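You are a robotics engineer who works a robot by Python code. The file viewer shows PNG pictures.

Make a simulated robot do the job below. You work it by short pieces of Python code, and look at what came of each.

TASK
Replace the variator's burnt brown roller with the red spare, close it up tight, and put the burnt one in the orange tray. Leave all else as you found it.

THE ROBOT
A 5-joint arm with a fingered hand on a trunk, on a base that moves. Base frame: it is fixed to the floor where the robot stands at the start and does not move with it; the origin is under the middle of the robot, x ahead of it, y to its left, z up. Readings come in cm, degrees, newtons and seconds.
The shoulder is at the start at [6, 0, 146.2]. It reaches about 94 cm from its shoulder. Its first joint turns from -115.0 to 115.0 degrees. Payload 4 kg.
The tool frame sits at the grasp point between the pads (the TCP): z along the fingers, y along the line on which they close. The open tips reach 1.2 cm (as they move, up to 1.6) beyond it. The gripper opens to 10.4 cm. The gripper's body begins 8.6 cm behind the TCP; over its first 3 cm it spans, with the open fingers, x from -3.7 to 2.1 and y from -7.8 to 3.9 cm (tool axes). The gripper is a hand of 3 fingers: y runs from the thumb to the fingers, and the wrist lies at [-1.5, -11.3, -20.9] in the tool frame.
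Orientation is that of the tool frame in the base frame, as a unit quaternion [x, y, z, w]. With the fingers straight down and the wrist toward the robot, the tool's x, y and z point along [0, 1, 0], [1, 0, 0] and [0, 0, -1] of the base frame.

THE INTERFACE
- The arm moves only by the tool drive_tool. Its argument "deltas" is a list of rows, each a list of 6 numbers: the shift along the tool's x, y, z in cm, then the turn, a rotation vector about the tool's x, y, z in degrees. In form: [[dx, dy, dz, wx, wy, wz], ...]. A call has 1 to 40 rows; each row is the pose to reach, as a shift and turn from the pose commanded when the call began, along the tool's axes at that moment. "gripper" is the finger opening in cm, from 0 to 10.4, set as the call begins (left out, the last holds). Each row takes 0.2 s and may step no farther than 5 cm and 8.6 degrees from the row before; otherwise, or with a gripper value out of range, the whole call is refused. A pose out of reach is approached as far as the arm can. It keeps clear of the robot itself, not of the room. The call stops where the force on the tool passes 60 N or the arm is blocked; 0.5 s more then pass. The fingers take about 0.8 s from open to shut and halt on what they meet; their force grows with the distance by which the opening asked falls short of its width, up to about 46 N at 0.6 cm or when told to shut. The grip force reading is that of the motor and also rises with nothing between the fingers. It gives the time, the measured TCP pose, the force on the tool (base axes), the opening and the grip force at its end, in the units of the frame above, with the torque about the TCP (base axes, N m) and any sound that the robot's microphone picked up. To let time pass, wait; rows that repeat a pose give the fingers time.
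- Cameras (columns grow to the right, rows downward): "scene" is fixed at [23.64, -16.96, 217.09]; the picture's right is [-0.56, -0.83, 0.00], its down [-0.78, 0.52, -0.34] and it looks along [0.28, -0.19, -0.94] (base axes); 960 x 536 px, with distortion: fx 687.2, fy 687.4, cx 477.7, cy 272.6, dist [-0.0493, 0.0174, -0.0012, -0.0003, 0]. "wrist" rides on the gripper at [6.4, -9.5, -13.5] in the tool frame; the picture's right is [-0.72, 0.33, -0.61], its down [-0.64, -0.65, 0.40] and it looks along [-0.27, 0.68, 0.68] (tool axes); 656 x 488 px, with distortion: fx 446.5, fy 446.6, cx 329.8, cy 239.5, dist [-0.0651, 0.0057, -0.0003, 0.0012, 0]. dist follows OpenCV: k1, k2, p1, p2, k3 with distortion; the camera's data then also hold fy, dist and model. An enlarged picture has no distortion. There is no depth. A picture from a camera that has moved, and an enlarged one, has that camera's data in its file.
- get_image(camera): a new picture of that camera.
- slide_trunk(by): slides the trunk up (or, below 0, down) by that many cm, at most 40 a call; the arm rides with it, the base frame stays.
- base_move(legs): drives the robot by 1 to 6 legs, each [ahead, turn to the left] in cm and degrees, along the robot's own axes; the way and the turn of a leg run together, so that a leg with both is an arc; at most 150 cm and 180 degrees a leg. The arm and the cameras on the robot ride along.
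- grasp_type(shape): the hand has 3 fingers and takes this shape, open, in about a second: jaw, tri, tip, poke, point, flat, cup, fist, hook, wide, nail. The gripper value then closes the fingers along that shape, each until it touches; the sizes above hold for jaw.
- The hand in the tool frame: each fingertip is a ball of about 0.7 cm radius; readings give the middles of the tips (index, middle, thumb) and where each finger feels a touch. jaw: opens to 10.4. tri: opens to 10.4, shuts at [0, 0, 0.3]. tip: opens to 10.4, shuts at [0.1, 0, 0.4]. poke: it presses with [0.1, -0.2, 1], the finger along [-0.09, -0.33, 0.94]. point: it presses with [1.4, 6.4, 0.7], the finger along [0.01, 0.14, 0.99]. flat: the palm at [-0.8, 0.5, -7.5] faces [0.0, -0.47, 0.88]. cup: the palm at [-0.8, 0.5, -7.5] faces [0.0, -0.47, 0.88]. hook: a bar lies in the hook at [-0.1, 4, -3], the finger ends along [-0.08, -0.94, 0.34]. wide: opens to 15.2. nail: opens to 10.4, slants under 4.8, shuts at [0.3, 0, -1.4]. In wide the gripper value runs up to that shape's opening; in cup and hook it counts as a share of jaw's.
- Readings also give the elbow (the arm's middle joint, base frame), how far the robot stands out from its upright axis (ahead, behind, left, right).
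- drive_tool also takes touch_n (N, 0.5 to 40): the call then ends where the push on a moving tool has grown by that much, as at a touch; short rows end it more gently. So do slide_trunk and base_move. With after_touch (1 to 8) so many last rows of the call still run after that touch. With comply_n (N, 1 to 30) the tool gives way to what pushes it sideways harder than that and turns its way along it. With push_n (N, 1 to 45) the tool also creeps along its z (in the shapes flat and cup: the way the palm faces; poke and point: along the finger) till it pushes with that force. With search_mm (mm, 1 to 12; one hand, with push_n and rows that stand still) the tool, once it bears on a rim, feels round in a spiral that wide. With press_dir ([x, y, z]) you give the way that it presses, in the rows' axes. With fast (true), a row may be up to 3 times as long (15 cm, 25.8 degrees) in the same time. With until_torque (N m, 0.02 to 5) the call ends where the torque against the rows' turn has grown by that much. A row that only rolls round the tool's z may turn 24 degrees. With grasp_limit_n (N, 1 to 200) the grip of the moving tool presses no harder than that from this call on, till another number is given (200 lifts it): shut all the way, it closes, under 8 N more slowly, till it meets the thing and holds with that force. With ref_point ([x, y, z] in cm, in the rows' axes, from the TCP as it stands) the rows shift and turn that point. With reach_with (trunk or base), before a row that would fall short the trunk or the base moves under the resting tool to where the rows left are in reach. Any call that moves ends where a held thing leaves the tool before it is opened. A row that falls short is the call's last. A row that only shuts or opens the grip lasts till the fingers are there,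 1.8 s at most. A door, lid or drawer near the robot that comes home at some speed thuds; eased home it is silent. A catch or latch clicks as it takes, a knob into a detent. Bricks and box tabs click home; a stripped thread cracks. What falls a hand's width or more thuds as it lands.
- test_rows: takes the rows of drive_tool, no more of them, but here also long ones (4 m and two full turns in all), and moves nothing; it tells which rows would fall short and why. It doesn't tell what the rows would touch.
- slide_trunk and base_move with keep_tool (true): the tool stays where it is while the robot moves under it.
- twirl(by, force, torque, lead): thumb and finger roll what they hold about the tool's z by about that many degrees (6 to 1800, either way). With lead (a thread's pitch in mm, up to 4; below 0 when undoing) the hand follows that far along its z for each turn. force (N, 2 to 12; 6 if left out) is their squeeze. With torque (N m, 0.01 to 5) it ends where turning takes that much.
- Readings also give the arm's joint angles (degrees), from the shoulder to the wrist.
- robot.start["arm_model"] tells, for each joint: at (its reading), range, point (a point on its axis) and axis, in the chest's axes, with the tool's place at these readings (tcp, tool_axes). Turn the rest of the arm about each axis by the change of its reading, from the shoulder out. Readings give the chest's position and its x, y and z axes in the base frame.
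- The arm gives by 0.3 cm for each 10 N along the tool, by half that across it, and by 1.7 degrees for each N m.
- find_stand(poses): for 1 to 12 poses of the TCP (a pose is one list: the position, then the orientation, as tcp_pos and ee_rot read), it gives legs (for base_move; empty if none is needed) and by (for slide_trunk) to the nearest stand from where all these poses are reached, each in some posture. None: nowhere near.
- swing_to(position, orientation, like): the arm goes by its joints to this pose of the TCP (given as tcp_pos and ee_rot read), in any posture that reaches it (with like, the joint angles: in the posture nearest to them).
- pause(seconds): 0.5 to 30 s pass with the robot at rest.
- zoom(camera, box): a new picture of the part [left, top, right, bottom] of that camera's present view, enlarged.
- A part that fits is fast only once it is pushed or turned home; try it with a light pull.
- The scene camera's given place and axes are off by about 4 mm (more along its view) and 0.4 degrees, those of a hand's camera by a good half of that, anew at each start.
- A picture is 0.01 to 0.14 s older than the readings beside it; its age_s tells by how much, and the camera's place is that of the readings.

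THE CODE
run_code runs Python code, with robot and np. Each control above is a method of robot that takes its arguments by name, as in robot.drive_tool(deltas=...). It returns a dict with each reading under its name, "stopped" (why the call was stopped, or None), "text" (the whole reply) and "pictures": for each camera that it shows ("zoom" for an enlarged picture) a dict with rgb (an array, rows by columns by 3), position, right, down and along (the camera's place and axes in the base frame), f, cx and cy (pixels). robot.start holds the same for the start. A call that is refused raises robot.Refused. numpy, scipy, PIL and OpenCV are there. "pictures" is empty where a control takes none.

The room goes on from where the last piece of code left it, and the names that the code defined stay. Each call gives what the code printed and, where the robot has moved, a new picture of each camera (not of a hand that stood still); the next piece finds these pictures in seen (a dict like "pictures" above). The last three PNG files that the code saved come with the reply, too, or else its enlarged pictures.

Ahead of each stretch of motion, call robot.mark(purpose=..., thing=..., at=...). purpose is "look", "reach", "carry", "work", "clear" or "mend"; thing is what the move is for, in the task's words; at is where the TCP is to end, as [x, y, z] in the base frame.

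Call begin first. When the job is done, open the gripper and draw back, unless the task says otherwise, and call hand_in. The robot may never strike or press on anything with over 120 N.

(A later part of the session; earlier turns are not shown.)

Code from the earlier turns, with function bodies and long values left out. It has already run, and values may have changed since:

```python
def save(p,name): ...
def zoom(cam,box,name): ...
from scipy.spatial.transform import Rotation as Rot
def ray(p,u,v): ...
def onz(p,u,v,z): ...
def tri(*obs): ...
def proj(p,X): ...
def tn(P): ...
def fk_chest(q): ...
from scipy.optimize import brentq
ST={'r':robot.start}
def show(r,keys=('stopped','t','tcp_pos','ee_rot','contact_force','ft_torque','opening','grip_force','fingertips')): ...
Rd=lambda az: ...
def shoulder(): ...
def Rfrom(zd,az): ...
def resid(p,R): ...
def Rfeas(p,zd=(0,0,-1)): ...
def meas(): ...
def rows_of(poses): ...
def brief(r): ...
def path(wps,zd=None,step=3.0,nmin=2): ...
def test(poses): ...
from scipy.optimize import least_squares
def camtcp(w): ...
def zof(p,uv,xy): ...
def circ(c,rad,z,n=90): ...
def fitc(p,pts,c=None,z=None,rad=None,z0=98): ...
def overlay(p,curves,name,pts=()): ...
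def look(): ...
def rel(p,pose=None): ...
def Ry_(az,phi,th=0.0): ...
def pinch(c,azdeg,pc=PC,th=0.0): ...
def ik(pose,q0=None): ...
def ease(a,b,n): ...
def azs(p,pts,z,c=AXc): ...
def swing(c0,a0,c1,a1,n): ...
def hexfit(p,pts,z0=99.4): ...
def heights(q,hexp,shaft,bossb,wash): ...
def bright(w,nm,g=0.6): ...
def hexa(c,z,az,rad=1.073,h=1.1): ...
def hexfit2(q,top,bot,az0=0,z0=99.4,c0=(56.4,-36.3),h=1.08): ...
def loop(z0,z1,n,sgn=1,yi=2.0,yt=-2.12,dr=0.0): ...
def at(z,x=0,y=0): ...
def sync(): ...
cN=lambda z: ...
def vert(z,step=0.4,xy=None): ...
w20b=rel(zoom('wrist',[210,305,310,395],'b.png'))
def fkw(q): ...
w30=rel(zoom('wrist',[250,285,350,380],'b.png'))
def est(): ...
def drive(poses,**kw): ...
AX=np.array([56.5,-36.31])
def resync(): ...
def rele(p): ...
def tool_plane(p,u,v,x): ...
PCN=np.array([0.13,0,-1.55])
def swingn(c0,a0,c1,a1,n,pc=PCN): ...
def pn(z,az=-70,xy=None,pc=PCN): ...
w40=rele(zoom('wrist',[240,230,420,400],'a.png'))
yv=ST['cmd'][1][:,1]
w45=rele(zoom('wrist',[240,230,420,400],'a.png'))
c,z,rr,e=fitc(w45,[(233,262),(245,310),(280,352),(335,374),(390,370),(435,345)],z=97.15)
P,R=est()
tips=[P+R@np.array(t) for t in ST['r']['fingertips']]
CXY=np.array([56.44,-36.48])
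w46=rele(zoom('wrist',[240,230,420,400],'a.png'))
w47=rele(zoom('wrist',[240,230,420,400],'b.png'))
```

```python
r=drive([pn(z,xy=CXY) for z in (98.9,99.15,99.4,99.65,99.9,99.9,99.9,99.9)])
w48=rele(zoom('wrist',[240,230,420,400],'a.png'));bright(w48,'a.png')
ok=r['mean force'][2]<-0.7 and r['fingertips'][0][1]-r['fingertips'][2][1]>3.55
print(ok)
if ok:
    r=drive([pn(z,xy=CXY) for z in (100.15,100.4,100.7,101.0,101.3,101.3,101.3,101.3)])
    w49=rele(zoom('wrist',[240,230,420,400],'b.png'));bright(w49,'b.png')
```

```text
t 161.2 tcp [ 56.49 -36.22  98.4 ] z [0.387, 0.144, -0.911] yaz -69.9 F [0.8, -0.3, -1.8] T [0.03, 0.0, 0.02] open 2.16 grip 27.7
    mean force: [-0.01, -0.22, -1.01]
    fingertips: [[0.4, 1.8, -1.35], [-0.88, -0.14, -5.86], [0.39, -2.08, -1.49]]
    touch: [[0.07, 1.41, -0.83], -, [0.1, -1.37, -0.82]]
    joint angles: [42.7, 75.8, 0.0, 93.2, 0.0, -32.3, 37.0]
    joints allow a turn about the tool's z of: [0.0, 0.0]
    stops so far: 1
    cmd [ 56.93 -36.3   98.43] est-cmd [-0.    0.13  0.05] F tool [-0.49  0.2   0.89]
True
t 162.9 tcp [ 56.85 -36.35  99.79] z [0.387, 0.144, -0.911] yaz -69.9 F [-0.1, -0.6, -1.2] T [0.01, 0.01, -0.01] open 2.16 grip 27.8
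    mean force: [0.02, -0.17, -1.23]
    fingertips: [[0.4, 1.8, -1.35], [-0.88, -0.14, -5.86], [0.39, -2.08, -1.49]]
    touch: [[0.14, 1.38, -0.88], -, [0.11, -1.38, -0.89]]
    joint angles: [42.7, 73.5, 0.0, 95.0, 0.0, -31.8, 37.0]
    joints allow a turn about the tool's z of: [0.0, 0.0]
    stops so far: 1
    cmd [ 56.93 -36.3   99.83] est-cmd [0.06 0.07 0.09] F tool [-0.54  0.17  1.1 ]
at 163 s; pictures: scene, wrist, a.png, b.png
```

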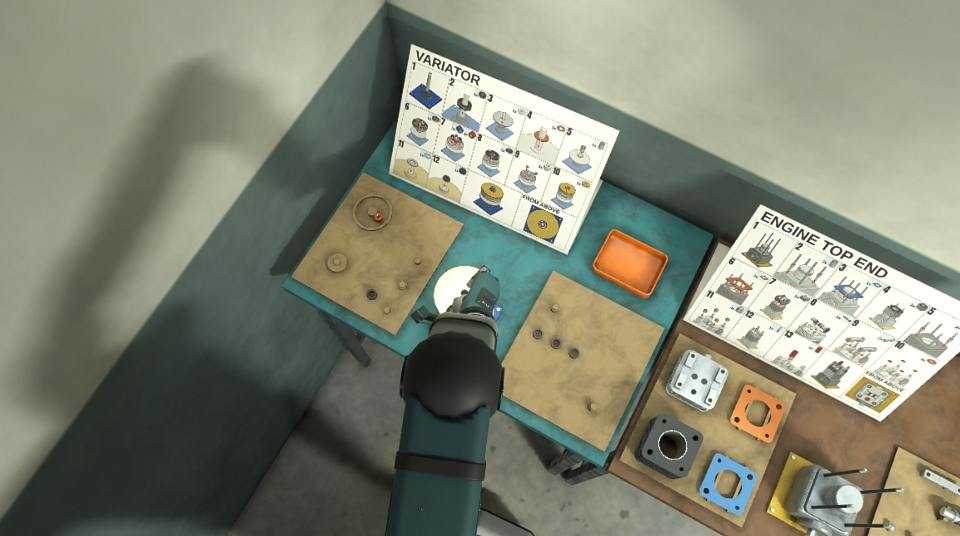

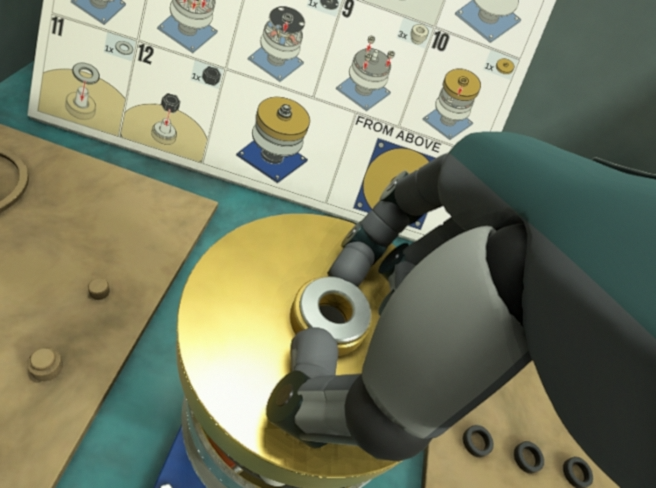

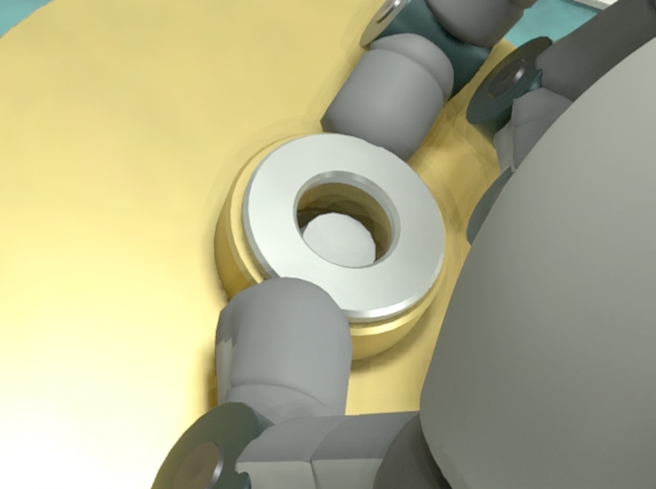

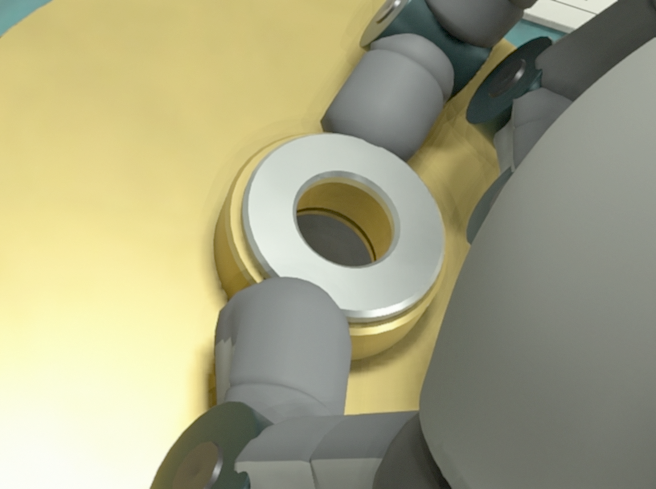

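```python
def pinch_phi(c,phi,pc=PCN,th=0.0):
    c=np.array(c,float);d=c-ST['sh'];a0=np.arctan2(d[1],d[0]);ph=np.radians(phi);th=np.radians(th)
    def f(az):
        R=Ry_(az,ph,th);return resid(c-R@pc,R)
    az=brentq(f,a0-1.35,a0+1.35);R=Ry_(az,ph,th);return (c-R@pc,R)
def curve(P,step=2.5,nmin=2,cut=3.0):
    P=np.array(P,float)
    for _ in range(4):
        if len(P)<3: break
        Q=[P[0]]
        for i in range(len(P)-1):
            a,b=P[i],P[i+1];L=np.linalg.norm(b-a);f=min(0.25,cut/max(L,1e-6))
            if i>0: Q.append(a+(b-a)*f)
            if i<len(P)-2: Q.append(b-(b-a)*f)
        Q.append(P[-1]);P=np.array(Q)
    s=np.r_[0,np.cumsum(np.linalg.norm(np.diff(P,axis=0),axis=1))];L=s[-1]
    n=min(40,max(nmin,int(np.ceil(1.5*L/step))));U=np.arange(1,n+1)/n;U=U*U*(3-2*U)
    return [(np.array([np.interp(u*L,s,P[:,j]) for j in range(3)]),u) for u in U]
def here(pc): return ST['cmd'][0]+ST['cmd'][1]@pc
def phi_now(): return np.degrees(np.arcsin(ST['cmd'][1][2,0]))
def carry(wps,phi1=None,pc=PCN,step=2.5,nmin=2,cut=3.0):
    p0=phi_now();phi1=p0 if phi1 is None else phi1
    nmin=max(nmin,int(np.ceil(abs(phi1-p0)*1.6*1.5/7.5)))
    return [pinch_phi(c,p0+(phi1-p0)*u,pc) for c,u in curve([here(pc)]+list(wps),step,nmin,cut)]
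PHIC=phi_now();print(PHIC,pinch([CXY[0],CXY[1],101.3],-70,PCN)[1])
COVP=np.array([37.5,-57.8]);COVHOLD=dict(xy=CXY.copy(),phi=PHIC)
ps=carry([[CXY[0],CXY[1],104.2],[46,-49,103],[COVP[0],COVP[1],97],[COVP[0],COVP[1],90.2]],step=2.2)
print(len(ps),robot.test_rows(deltas=rows_of(ps))['text'])
robot.mark(purpose='carry',thing="variator's cover with its washer",at=pinch_phi([COVP[0],COVP[1],88.3],PHIC)[0].round(1).tolist())
r=drive(ps)
w50=rele(zoom('wrist',[240,230,420,400],'a.png'));bright(w50,'a.png')
s50=zoom('scene',[425,265,505,345],'b.png')
```

```text
24.289372257094875 24.289372257094872
26 every row is in reach
fingertips at the last pose, as now bent (base frame): [[37.3, -59.6, 90.0], [34.5, -57.3, 93.6], [37.7, -55.8, 90.2]]
t 168.4 tcp [ 37.8  -57.93  88.73] z [0.411, -0.043, -0.911] yaz -96.4 F [0.7, -1.0, -1.4] T [0.01, 0.01, -0.01] open 2.15 grip 28.5
    fingertips: [[0.4, 1.8, -1.35], [-0.88, -0.14, -5.86], [0.39, -2.08, -1.49]]
    touch: [[0.21, 1.4, -0.83], -, [0.17, -1.42, -0.91]]
    joint angles: [68.9, 96.1, 0.0, 63.0, 0.0, -22.3, 37.1]
    joints allow a turn about the tool's z of: [0.0, 0.0]
    stops so far: 1
    cmd [ 38.02 -57.86  88.73] est-cmd [0.04 0.07 0.  ] F tool [0.16 0.92 1.61]
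at 168 s; pictures: scene, wrist, a.png, b.png
```

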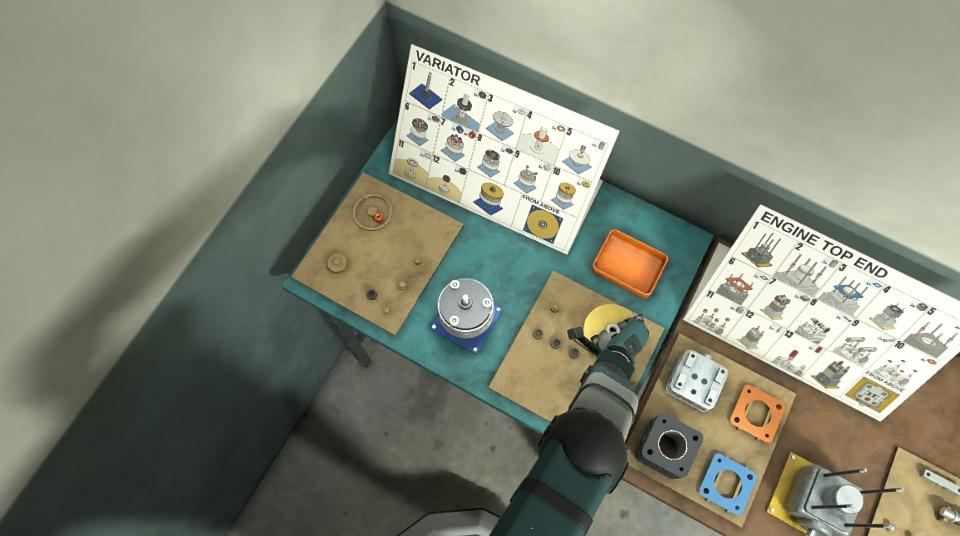

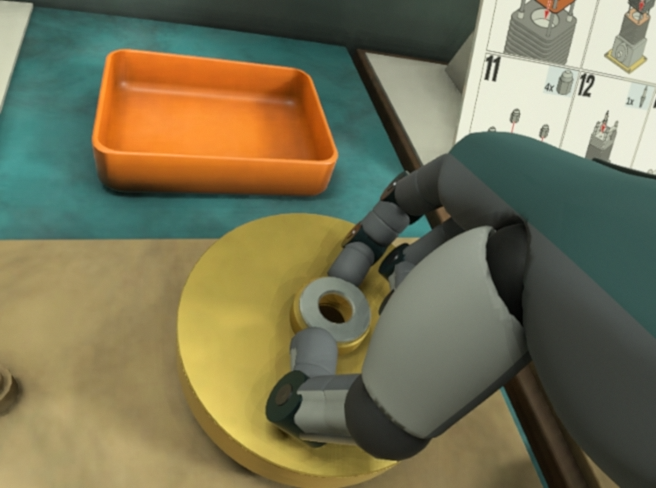

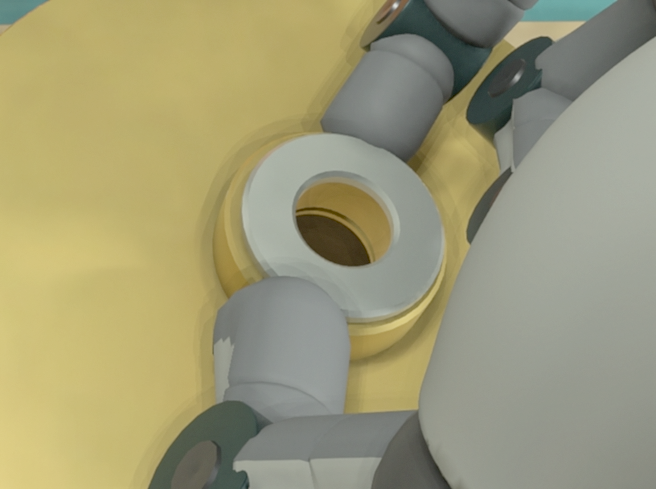

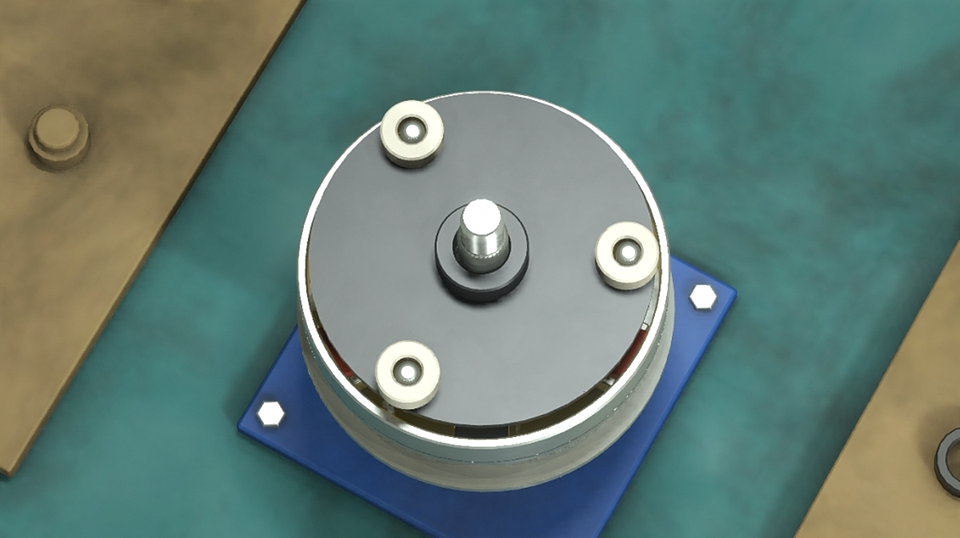

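```python
r=drive(vert(ST['cmd'][0][2]-2.6,0.25),touch_n=3)
print('pinch',est()[0]+est()[1]@PCN)
w51=rele(zoom('wrist',[240,230,420,400],'a.png'));bright(w51,'a.png')
s51=zoom('scene',[432,275,498,338],'b.png')
```

```text
t 170.6 tcp [ 37.73 -57.96  87.16] z [0.409, -0.043, -0.912] yaz -96.4 F [0.7, -0.1, -2.0] T [0.03, 0.01, 0.04] open 2.15 grip 27.9
    fingertips: [[0.4, 1.8, -1.35], [-0.88, -0.14, -5.86], [0.39, -2.08, -1.49]]
    touch: [[0.21, 1.4, -0.85], -, [0.19, -1.42, -0.92]]
    joint angles: [68.9, 99.2, 0.0, 59.0, 0.0, -21.3, 37.1]
    joints allow a turn about the tool's z of: [0.0, 0.0]
    stops so far: 1
    stopped in row 8: the force on the tool changed by as much as was asked; the commanded pose now lies on the row's line, as far along as the tool got
    cmd [ 38.02 -57.86  87.17] est-cmd [0.05 0.05 0.  ] F tool [-0.18  0.02  2.11]
pinch [ 37.55 -57.75  88.64]
at 171 s; pictures: scene, wrist, a.png, b.png
```

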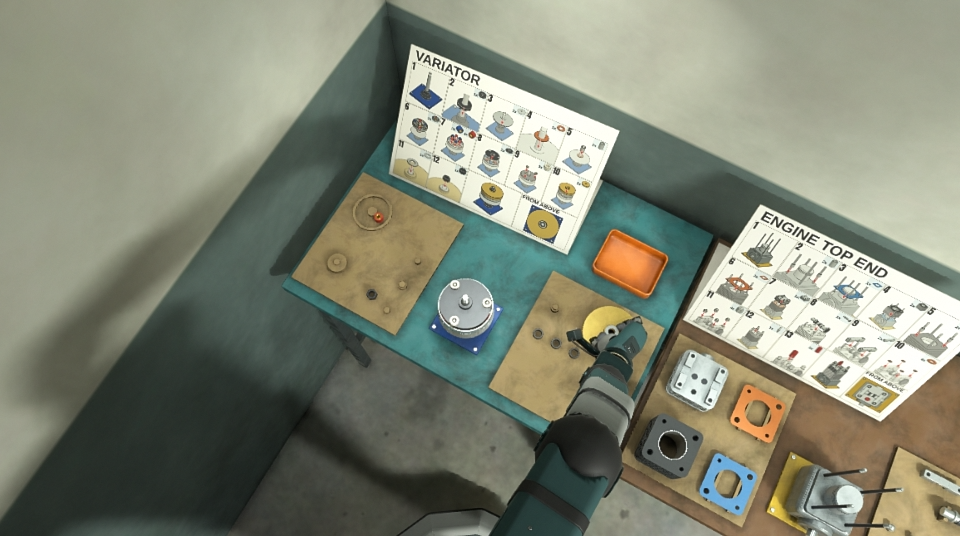

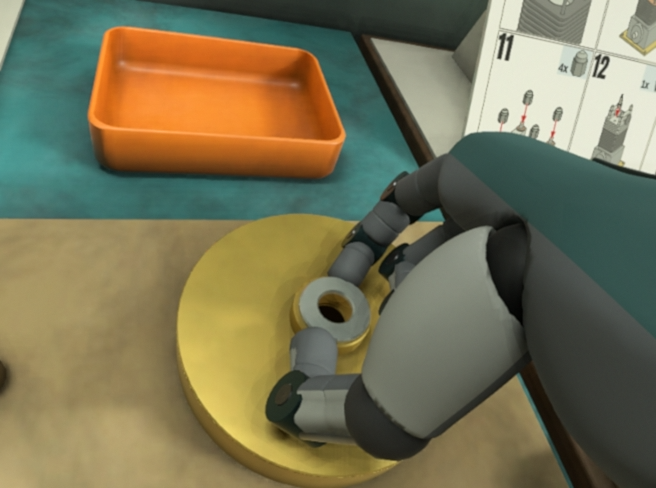

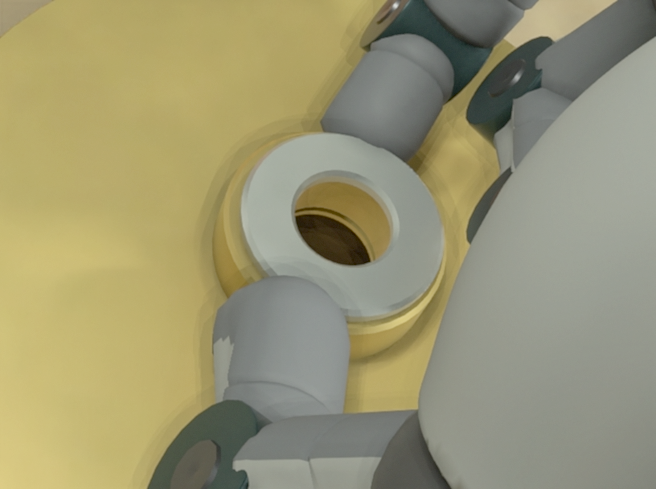

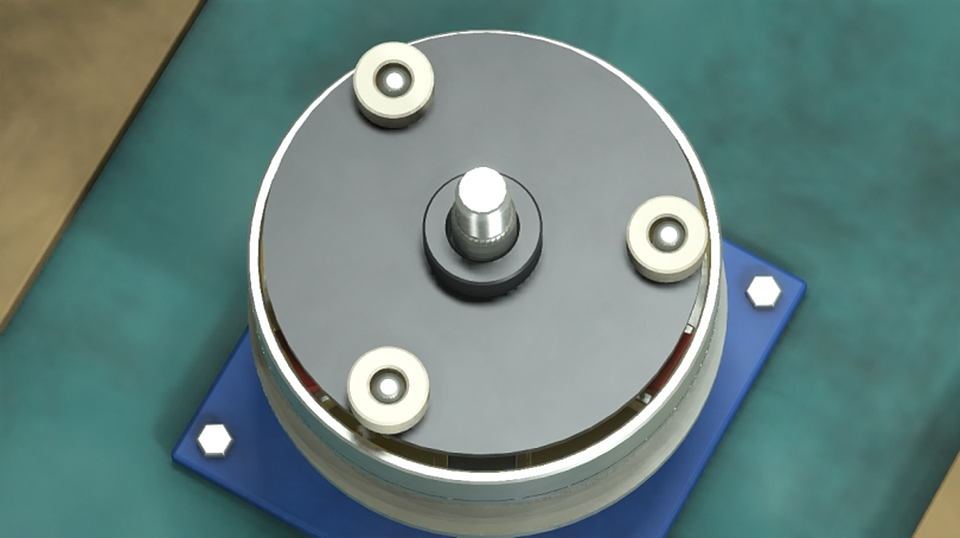

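```python
resync()
z=ST['cmd'][0][2]
ps=vert(z-0.35,0.2);r=drive(ps+[ps[-1]]*3)
print('pinch',est()[0]+est()[1]@PCN)
```

```text
t 171.6 tcp [ 37.6  -58.    87.07] z [0.412, -0.048, -0.91] yaz -96.3 F [-1.3, 2.4, 6.3] T [0.05, -0.01, -0.01] open 2.2 grip 27.7
    mean force: [-0.46, 1.83, 6.32]
    fingertips: [[0.4, 1.8, -1.35], [-0.88, -0.14, -5.86], [0.53, -2.0, -1.5]]
    touch: [[0.17, 1.41, -0.87], -, [0.2, -1.34, -0.87]]
    joint angles: [68.9, 99.5, 0.0, 58.5, 0.0, -21.5, 37.0]
    joints allow a turn about the tool's z of: [0.0, 0.0]
    stops so far: 1
    cmd [ 38.06 -57.8   86.82] est-cmd [ 0.07 -0.17  0.34] F tool [ 2.   -1.79 -6.02]
pinch [ 37.61 -57.92  88.62]
at 172 s; pictures: scene, wrist
```

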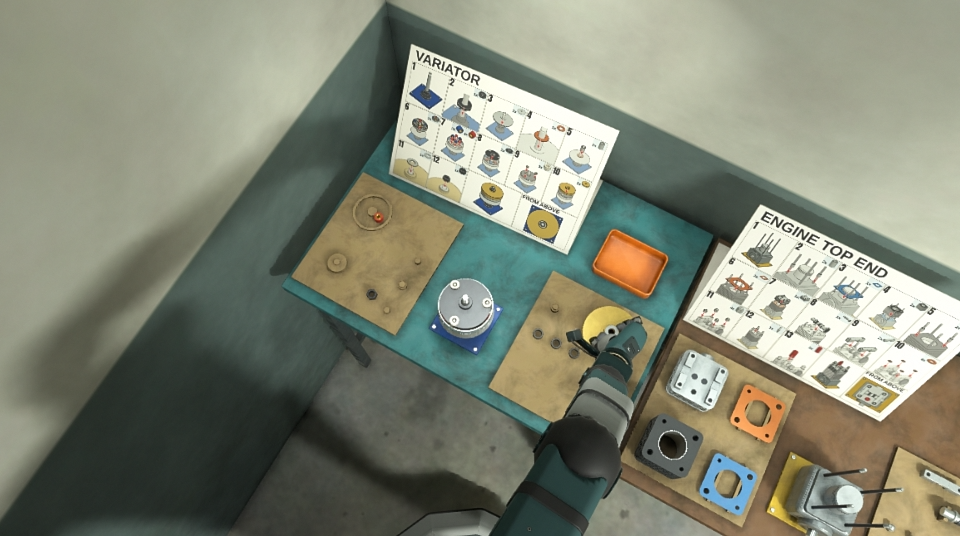

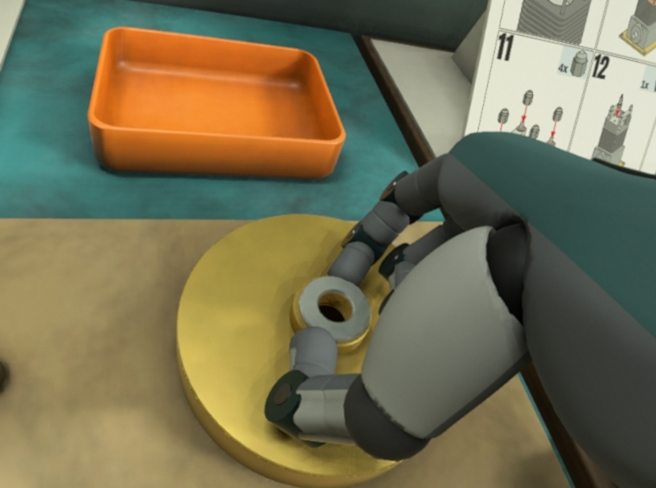

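```python
COVREL=dict(xy=(est()[0]+est()[1]@PCN)[:2],z=88.62,cmd=ST['cmd'])
robot.mark(purpose='clear',thing="variator's cover",at=(ST['cmd'][0]+[0,0,2]).round(1).tolist())
p0,R0=ST['cmd']
r=drive([(p0+[0,0,d],R0) for d in (0.25,0.35,0.7,1.3,2.0)],gripper=4.2)
w52=rele(zoom('wrist',[240,230,420,400],'a.png'));bright(w52,'a.png');W52=rele(look())
robot.mark(purpose='reach',thing="variator's ramp plate",at=pn(96.3)[0].round(1).tolist())
r=drive(carry([[COVP[0],COVP[1],96],[47,-47,103],[AX[0],AX[1],101.2]],step=3.2),gripper=3.6)
W53=rele(look());w53=rele(zoom('wrist',[150,230,450,488],'b.png'));bright(w53,'b.png',0.8)
s53=zoom('scene',[570,295,650,360],'c.png')
```

```text
t 173.0 tcp [ 37.69 -57.96  88.77] z [0.411, -0.044, -0.911] yaz -96.3 F [-0.2, -0.3, -1.0] T [0.01, 0.01, 0.01] open 4.24 grip 0.0
    fingertips: [[0.1, 2.82, -1.36], [-0.93, -0.43, -4.79], [0.12, -2.94, -1.48]]
    joint angles: [69.0, 95.9, 0.0, 63.3, 0.0, -22.5, 37.0]
    joints allow a turn about the tool's z of: [0.0, 0.0]
    stops so far: 1
    cmd [ 38.06 -57.8   88.82] est-cmd [-0.11 -0.03  0.02] F tool [-0.56  0.32  0.84]
cam tcp [ 37.74 -57.91  88.74] cmd [ 38.06 -57.8   88.82] rot err [-0.32  0.11 -0.11]
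t 176.8 tcp [ 56.6  -36.2   99.57] z [0.387, 0.137, -0.912] yaz -69.7 F [0.5, 0.2, -0.4] T [0.03, 0.01, -0.01] open 3.56 grip 0.1
    fingertips: [[0.2, 2.46, -1.42], [-0.87, -0.37, -4.69], [0.13, -2.7, -1.54]]
    joint angles: [42.6, 73.9, 0.0, 94.9, 0.0, -32.3, 36.7]
    joints allow a turn about the tool's z of: [0.0, 0.0]
    stops so far: 1
    cmd [ 56.99 -36.13  99.73] est-cmd [-0.01  0.03 -0.06] F tool [ 0.33 -0.02  0.59]
cam tcp [ 56.91 -36.16  99.61] cmd [ 56.99 -36.13  99.73] rot err [-0.39  0.06 -0.31]
at 177 s; pictures: scene, wrist, a.png, b.png, c.png
```

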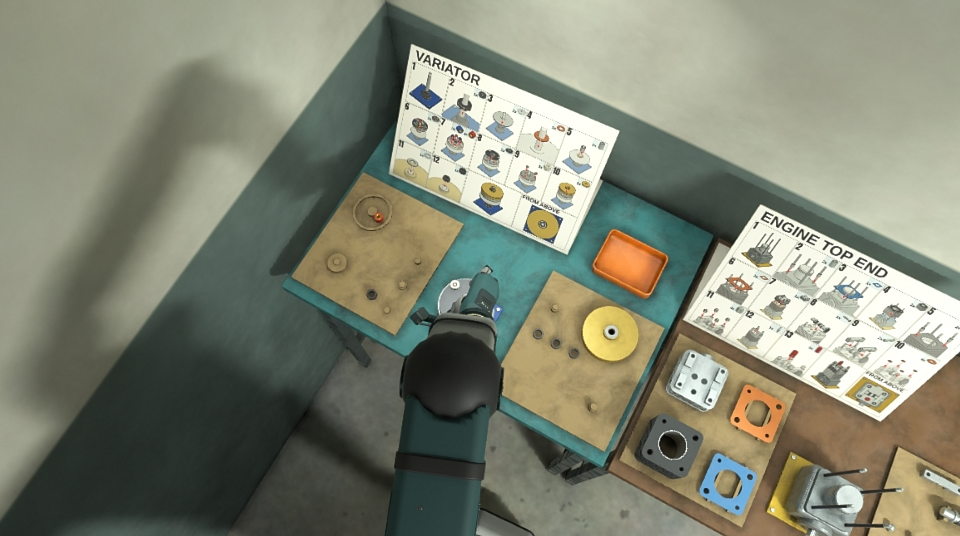

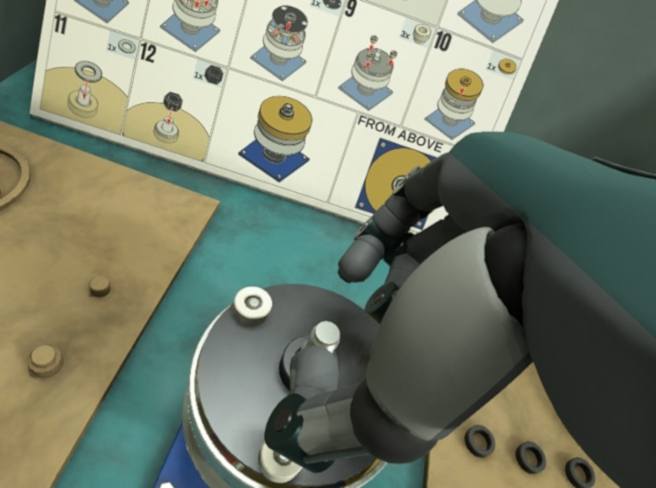

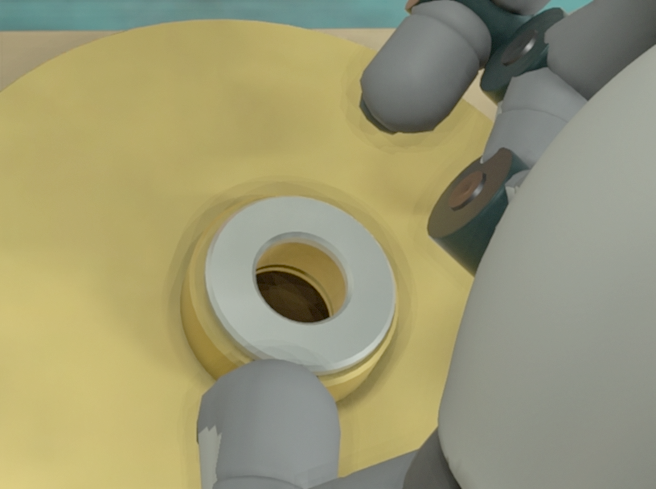

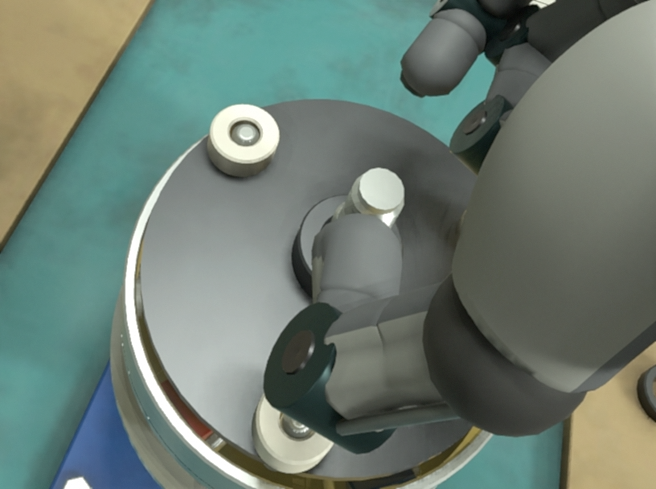

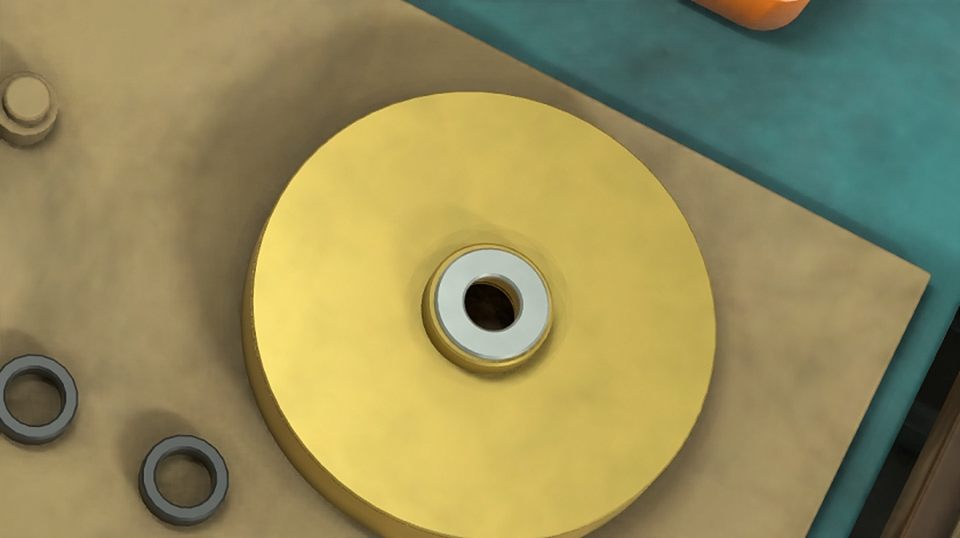

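```python
wc=fitc(w52,[(206,275),(225,222),(290,196),(360,222),(395,290),(378,340),(320,362),(235,335)],rad=1.28,z0=89);print('parked washer',wc)
print('parked boss',fitc(w52,[(182,305),(190,262),(195,350),(215,378),(345,397)],z=88.0))
sn=zoom('scene',[355,280,390,310],'c.png')
w53b=rele(zoom('wrist',[215,270,350,380],'b.png'))
print('shaft',tri((w53b,*proj(w53b,onz(w53,380,189,99.6))[0]),(w45,395,171)),onz(w53,380,189,99.6))
```

```text
parked washer (array([ 37.75, -57.57]), 89.22, 1.28, 0.058)
parked boss (array([ 37.72, -57.77]), 88.0, 1.501, 0.015)
shaft (array([ 56.39, -35.94, 100.05]), [0.02, 0.02]) [ 56.44 -36.23  99.6 ]
at 177 s; pictures: c.png, b.png
```

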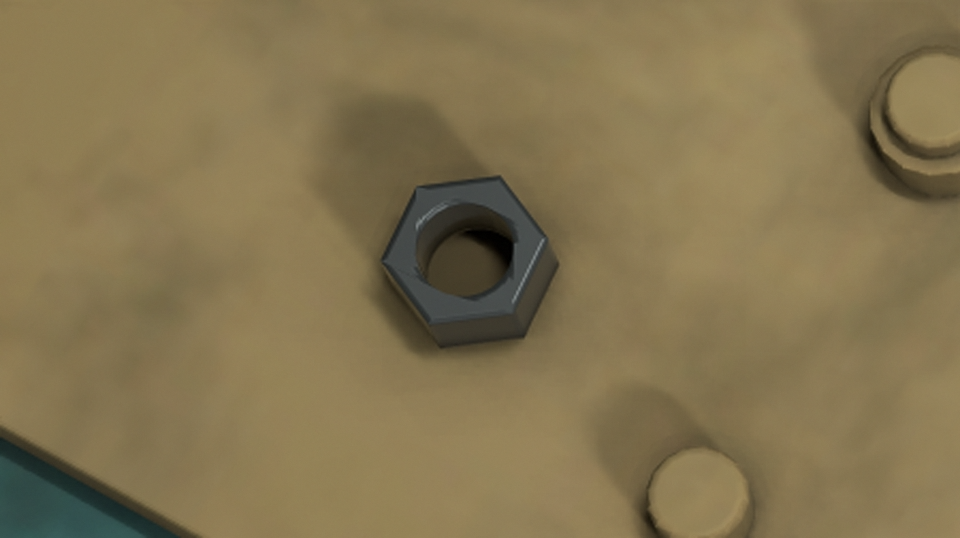

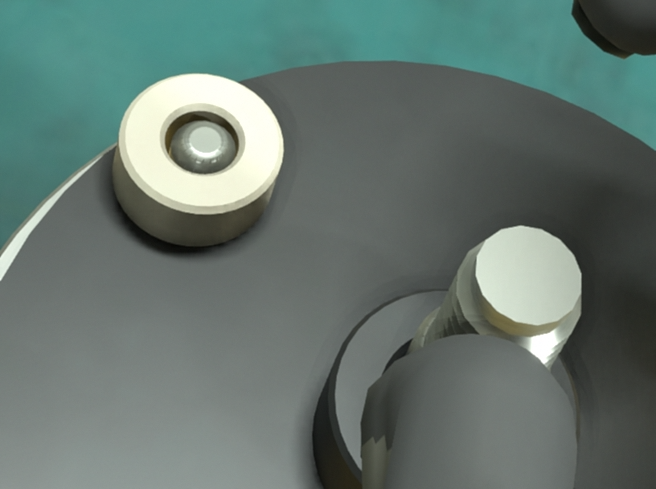

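```python
obs=[(s51,(483,189),(56.48,-36.3,99.6)),(s53,(492,303),(37.72,-57.72,89.02)),(sn,(465,249),(70.88,-23.21,87.22))]
def corr(p,x):
    q=dict(p);Rr=Rot.from_rotvec(np.radians(x[:3])).as_matrix()
    q['position']=np.array(p['position'])+x[3:]
    for k in('right','down','along'): q[k]=Rr@np.array(p[k])
    return q
def f(x):
    o=[]
    for p,uv,X in obs: o+=list((onz(corr(p,x),*uv,X[2])-X)[:2]/0.08)
    return o+list(x[:3]/0.4)+list(x[3:]/0.5)
SX=least_squares(f,np.zeros(6)).x;print(SX,np.array(f(SX))[:6]*0.08)
def sc(p): return corr(p,SX)
S=sc(s51)
print('plate',fitc(S,[(262,250),(300,140),(480,36),(600,72),(690,175),(680,325),(600,420),(480,454),(300,360)],c=[56.48,-36.3],z0=95.5))
print('hub top',fitc(S,[(424,226),(440,188),(525,187),(542,228),(525,268),(483,283),(440,268)],c=[56.48,-36.3],z0=96.5))
print('sheave rim',fitc(S,[(248,250),(285,135),(480,30),(620,78),(722,250),(660,405),(485,483),(310,405)],c=[56.48,-36.3],z0=95))
print('hub top w',fitc(w53b,[(335,400),(345,345),(375,310),(420,292),(342,440)],c=[56.45,-36.25],z0=96.5),'hub bottom',fitc(w53b,[(313,440),(318,400),(322,480)],c=[56.45,-36.25],rad=1.33,z0=95.5))
print('plate w',fitc(w53,[(142,265),(160,200),(190,152),(330,100),(400,117),(445,147),(170,370),(220,430),(380,478)],c=[56.45,-36.25],z0=95.5))
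B,e=tri((S,394,80),(w53b,201,141));print('bush top',B,e,fitc(w53b,[(119,143),(145,90),(195,74),(255,95),(283,148),(260,195),(200,213),(140,190)],z=B[2]),'bottom',fitc(w53b,[(113,175),(135,222),(190,246),(245,230)],c=B[:2],z0=95.5))
print('pin top',tri((S,395,80),(w53b,204,137)))
for uv in ((394,80),(667,235),(388,386)):
    P=onz(S,*uv,B[2]);d=P[:2]-[56.48,-36.3];print(P,np.linalg.norm(d),np.degrees(np.arctan2(d[1],d[0])))
```

```text
[-0.21 -0.14 -0.01  0.17  0.08  0.46] [-0.05 -0.04  0.04  0.03  0.    0.  ]
plate (array([ 56.48, -36.3 ]), 95.71, 4.729, 0.082)
hub top (array([ 56.48, -36.3 ]), 96.86, 1.281, 0.023)
sheave rim (array([ 56.48, -36.3 ]), 94.92, 5.148, 0.102)
hub top w (array([ 56.45, -36.25]), 96.98, 1.229, 0.013) hub bottom (array([ 56.45, -36.25]), 96.32, 1.33, 0.044)
plate w (array([ 56.45, -36.25]), 95.94, 4.699, 0.1)
bush top [ 60.41 -36.6   96.59] [0.02, 0.02] (array([ 60.37, -36.59]), 96.59, 0.869, 0.013) bottom (array([ 60.41, -36.6 ]), 95.82, 0.839, 0.025)
pin top (array([ 60.37, -36.6 ,  96.71]), [0.01, 0.01])
[ 60.43 -36.6   96.59] 3.958575466980958 -4.2986932795312685
[ 54.18 -39.56  96.59] 3.9851742779922534 -125.1882169454346
[ 54.71 -32.7   96.59] 4.014231390883674 116.19236322954838
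at 177 s; pictures: none, as the robot has not moved
```

```python
r=robot.grasp_type(shape='tri');ST['r']=r
robot.mark(purpose='reach',thing="variator's ramp plate",at=[56.5,-36.3,96.9])
PT=np.array([0.0,0,0.35])
AX=np.array([56.5,-36.33])
r=drive(carry([[AX[0],AX[1],98.6]],phi1=0,pc=PT),gripper=3.6)
w54=rele(zoom('wrist',[190,220,420,440],'a.png'));overlay(w54,[circ(AX,1.3,96.85),circ(AX,4.72,95.85),circ(AX,0.5,99.6),circ([60.43,-36.6],0.87,96.6),circ([54.71,-32.7],0.87,96.6)],'a.png')
r=drive([at(z,0,-0.05) for z in np.r_[98.4,97.9,97.5,np.arange(97.3,96.4,-0.15)]],touch_n=3.5)
w55=rele(zoom('wrist',[190,220,420,440],'b.png'));bright(w55,'b.png',0.7)
```

```text
t 179.7 tcp [ 56.06 -36.31  98.72] z [0.004, -0.005, -1.0] yaz -39.8 F [0.7, -0.2, -0.1] T [-0.03, 0.01, -0.01] open 3.66 grip 0.0
    fingertips: [[0.77, 2.53, 0.48], [-0.79, 2.41, 0.44], [-0.02, -2.59, 0.2]]
    joint angles: [41.3, 73.1, 0.0, 90.3, 0.0, -20.6, -0.1]
    joints allow a turn about the tool's z of: [0.0, 0.0]
    stops so far: 1
    cmd [ 56.5  -36.33  98.95] est-cmd [-0.11  0.11 -0.14] F tool [0.3  0.67 0.1 ]
t 181.9 tcp [ 56.04 -36.2   96.99] z [0.004, -0.003, -1.0] yaz -39.8 F [0.7, -0.1, 2.0] T [0.02, 0.03, -0.03] open 3.59 grip 0.1
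    fingertips: [[0.77, 2.53, 0.48], [-0.79, 2.41, 0.44], [-0.02, -2.59, 0.2]]
    touch: [-, -, [0.4, -2.86, 1.24]]
    joint angles: [41.3, 76.0, 0.0, 87.8, 0.0, -21.0, -0.1]
    joints allow a turn about the tool's z of: [0.0, 0.0]
    stops so far: 1
    stopped in row 8: the force on the tool changed by as much as was asked; the commanded pose now lies on the row's line, as far along as the tool got
    cmd [ 56.46 -36.3   97.01] est-cmd [-0.04  0.05  0.  ] F tool [ 0.37  0.6  -2.  ]
at 182 s; pictures: scene, wrist, a.png, b.png
```

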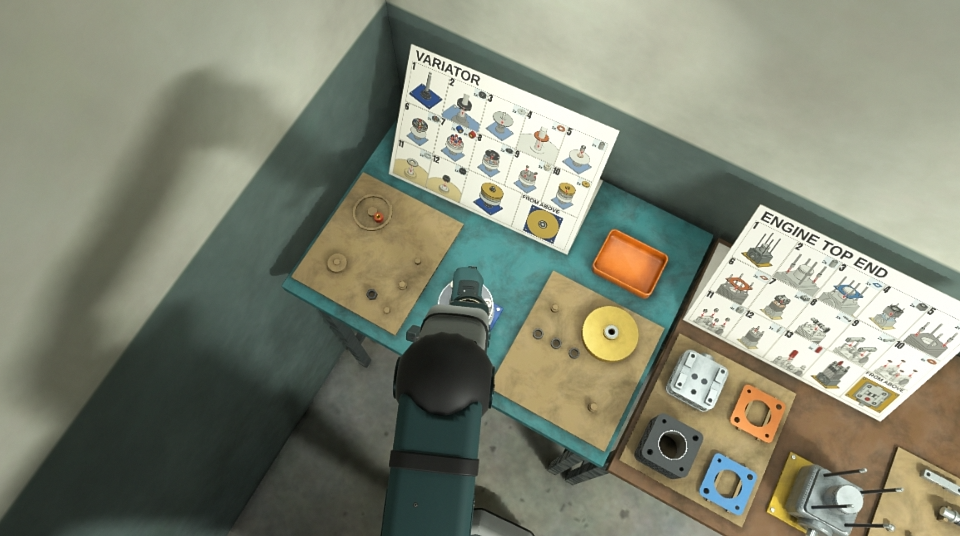

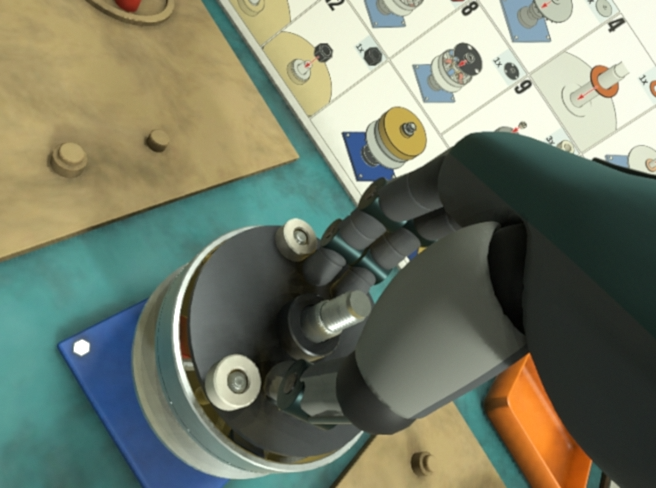

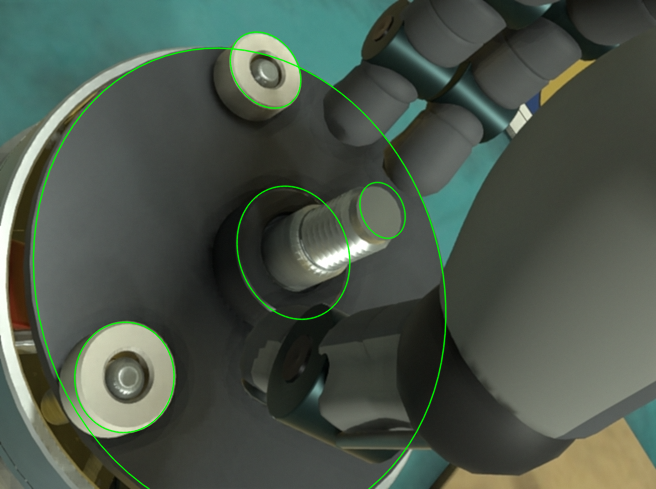

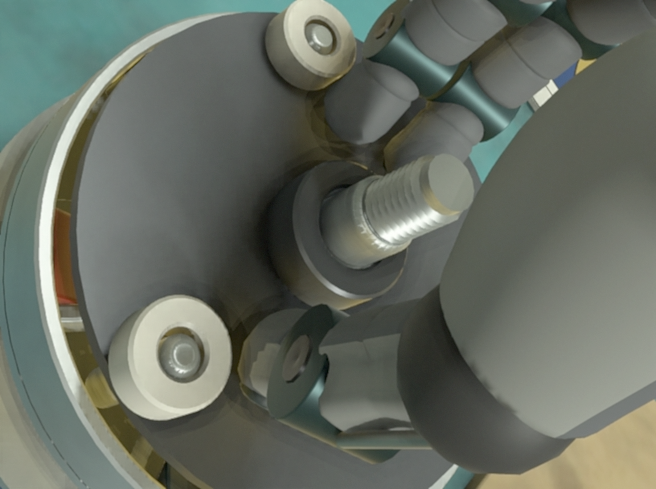

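```python
resync()
r=drive([at(96.78)]*6,gripper=0,grasp_limit_n=22)
w56=rele(zoom('wrist',[190,220,420,440],'a.png'));bright(w56,'a.png',0.7);E56=est()
robot.mark(purpose='carry',thing="variator's ramp plate with its bushes",at=[38,-41.5,88.5])
r=drive([at(z) for z in (96.95,97.15,97.35,97.55,97.7,97.7,97.7,97.7)])
w57=rele(zoom('wrist',[190,220,420,440],'b.png'));bright(w57,'b.png',0.7)
```

```text
t 183.5 tcp [ 56.28 -36.23  96.94] z [0.004, -0.005, -1.0] yaz -39.8 F [-0.2, 1.0, 2.3] T [-0.04, -0.02, 0.05] open 1.86 grip 21.4
    mean force: [-0.49, 0.12, 4.61]
    fingertips: [[0.91, 1.31, 0.3], [-0.9, 1.47, 0.26], [0.05, -1.31, 0.14]]
    touch: [[0.6, 1.1, 0.31], [-0.54, 1.33, 0.68], [0.08, -1.22, 0.34]]
    joint angles: [41.2, 76.2, 0.0, 87.4, 0.0, -20.9, 0.0]
    joints allow a turn about the tool's z of: [0.0, 0.0]
    stops so far: 1
    cmd [ 56.5  -36.33  96.78] est-cmd [0.12 0.05 0.18] F tool [-0.22 -0.45 -4.61]
t 185.2 tcp [ 56.09 -36.37  97.36] z [0.003, -0.005, -1.0] yaz -39.8 F [-0.6, 1.4, -1.8] T [-0.02, 0.03, 0.0] open 1.63 grip 21.8
    mean force: [0.07, 1.43, -1.73]
    fingertips: [[0.91, 1.31, 0.3], [-0.93, 1.53, 0.36], [0.05, -1.31, 0.14]]
    touch: [[0.68, 1.12, 0.32], [-0.56, 1.25, 0.61], [-0.04, -1.04, 0.36]]
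    joint angles: [41.3, 75.1, 0.0, 88.4, 0.0, -20.8, -0.1]
    joints allow a turn about the tool's z of: [0.0, 0.0]
    stops so far: 1
    cmd [ 56.5  -36.33  97.7 ] est-cmd [ 0.03 -0.01 -0.07] F tool [ 1.14 -0.86  1.73]
at 185 s; pictures: scene, wrist, a.png, b.png
```

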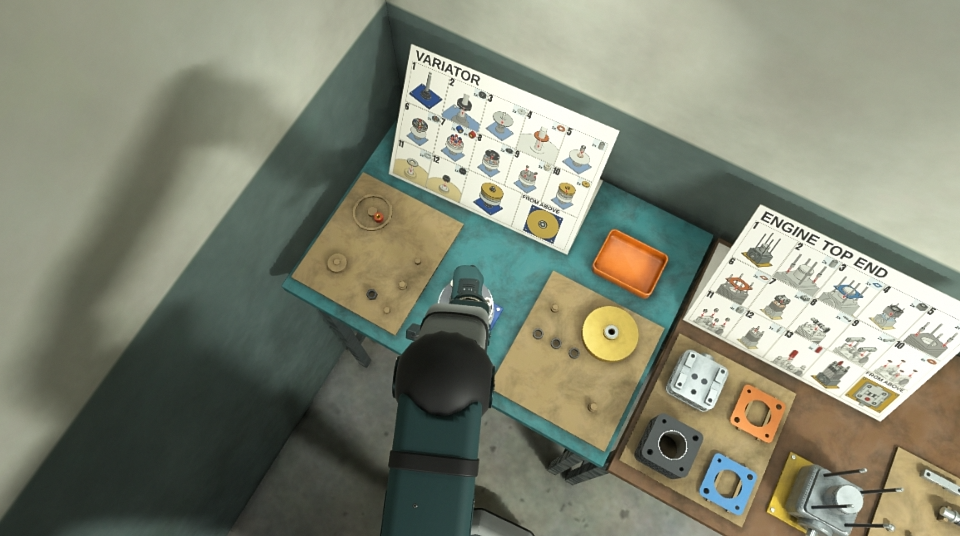

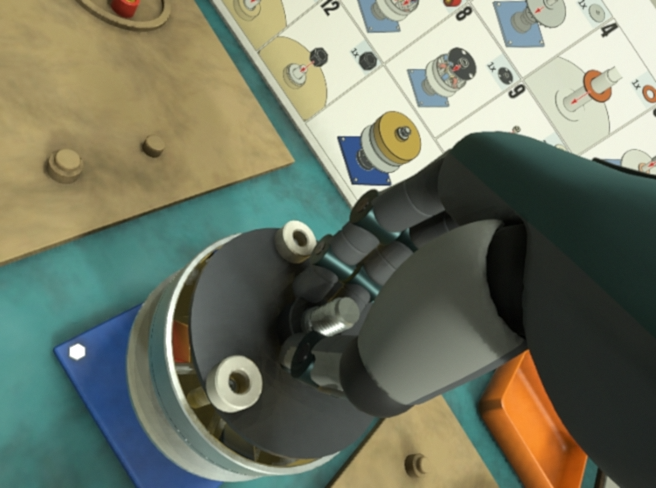

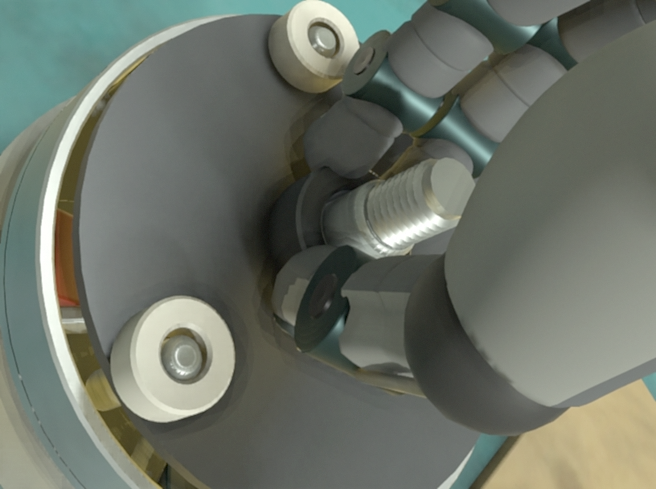

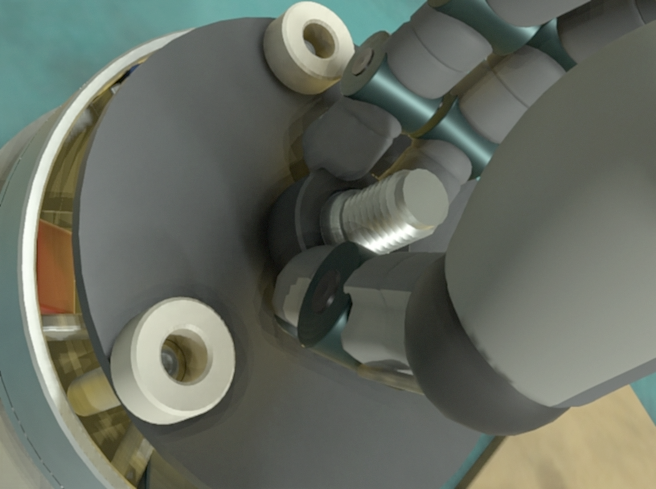

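```python
r=drive([at(z,0.03,-0.02) for z in (97.95,98.25,98.6,98.95,99.3,99.65,100.0,100.3,100.3,100.3,100.3)])
w58=rele(zoom('wrist',[190,220,420,440],'b.png'));bright(w58,'b.png',0.7);W58=rele(look())
w58b=rele(zoom('wrist',[90,230,390,488],'a.png'));bright(w58b,'a.png',0.7)
```

```text
t 187.5 tcp [ 56.09 -36.34 100.13] z [0.004, -0.005, -1.0] yaz -39.8 F [-0.8, 0.3, -1.5] T [0.01, -0.02, -0.02] open 1.51 grip 22.0
    mean force: [0.03, 0.14, -1.58]
    fingertips: [[0.9, 1.25, 0.2], [-0.82, 1.55, 0.41], [-0.13, -1.35, 0.3]]
    touch: [[0.54, 1.09, 0.32], [-0.54, 1.31, 0.62], [-0.11, -1.24, 0.21]]
    joint angles: [41.3, 71.0, 0.0, 91.8, 0.0, -20.1, -0.1]
    joints allow a turn about the tool's z of: [0.0, 0.0]
    stops so far: 1
    cmd [ 56.5  -36.29 100.3 ] est-cmd [-0.02 -0.01 -0.1 ] F tool [ 0.13 -0.07  1.58]
cam tcp [ 56.32 -36.39 100.05] cmd [ 56.5  -36.29 100.3 ] rot err [-0.43 -0.07 -0.17]
at 188 s; pictures: scene, wrist, b.png, a.png
```

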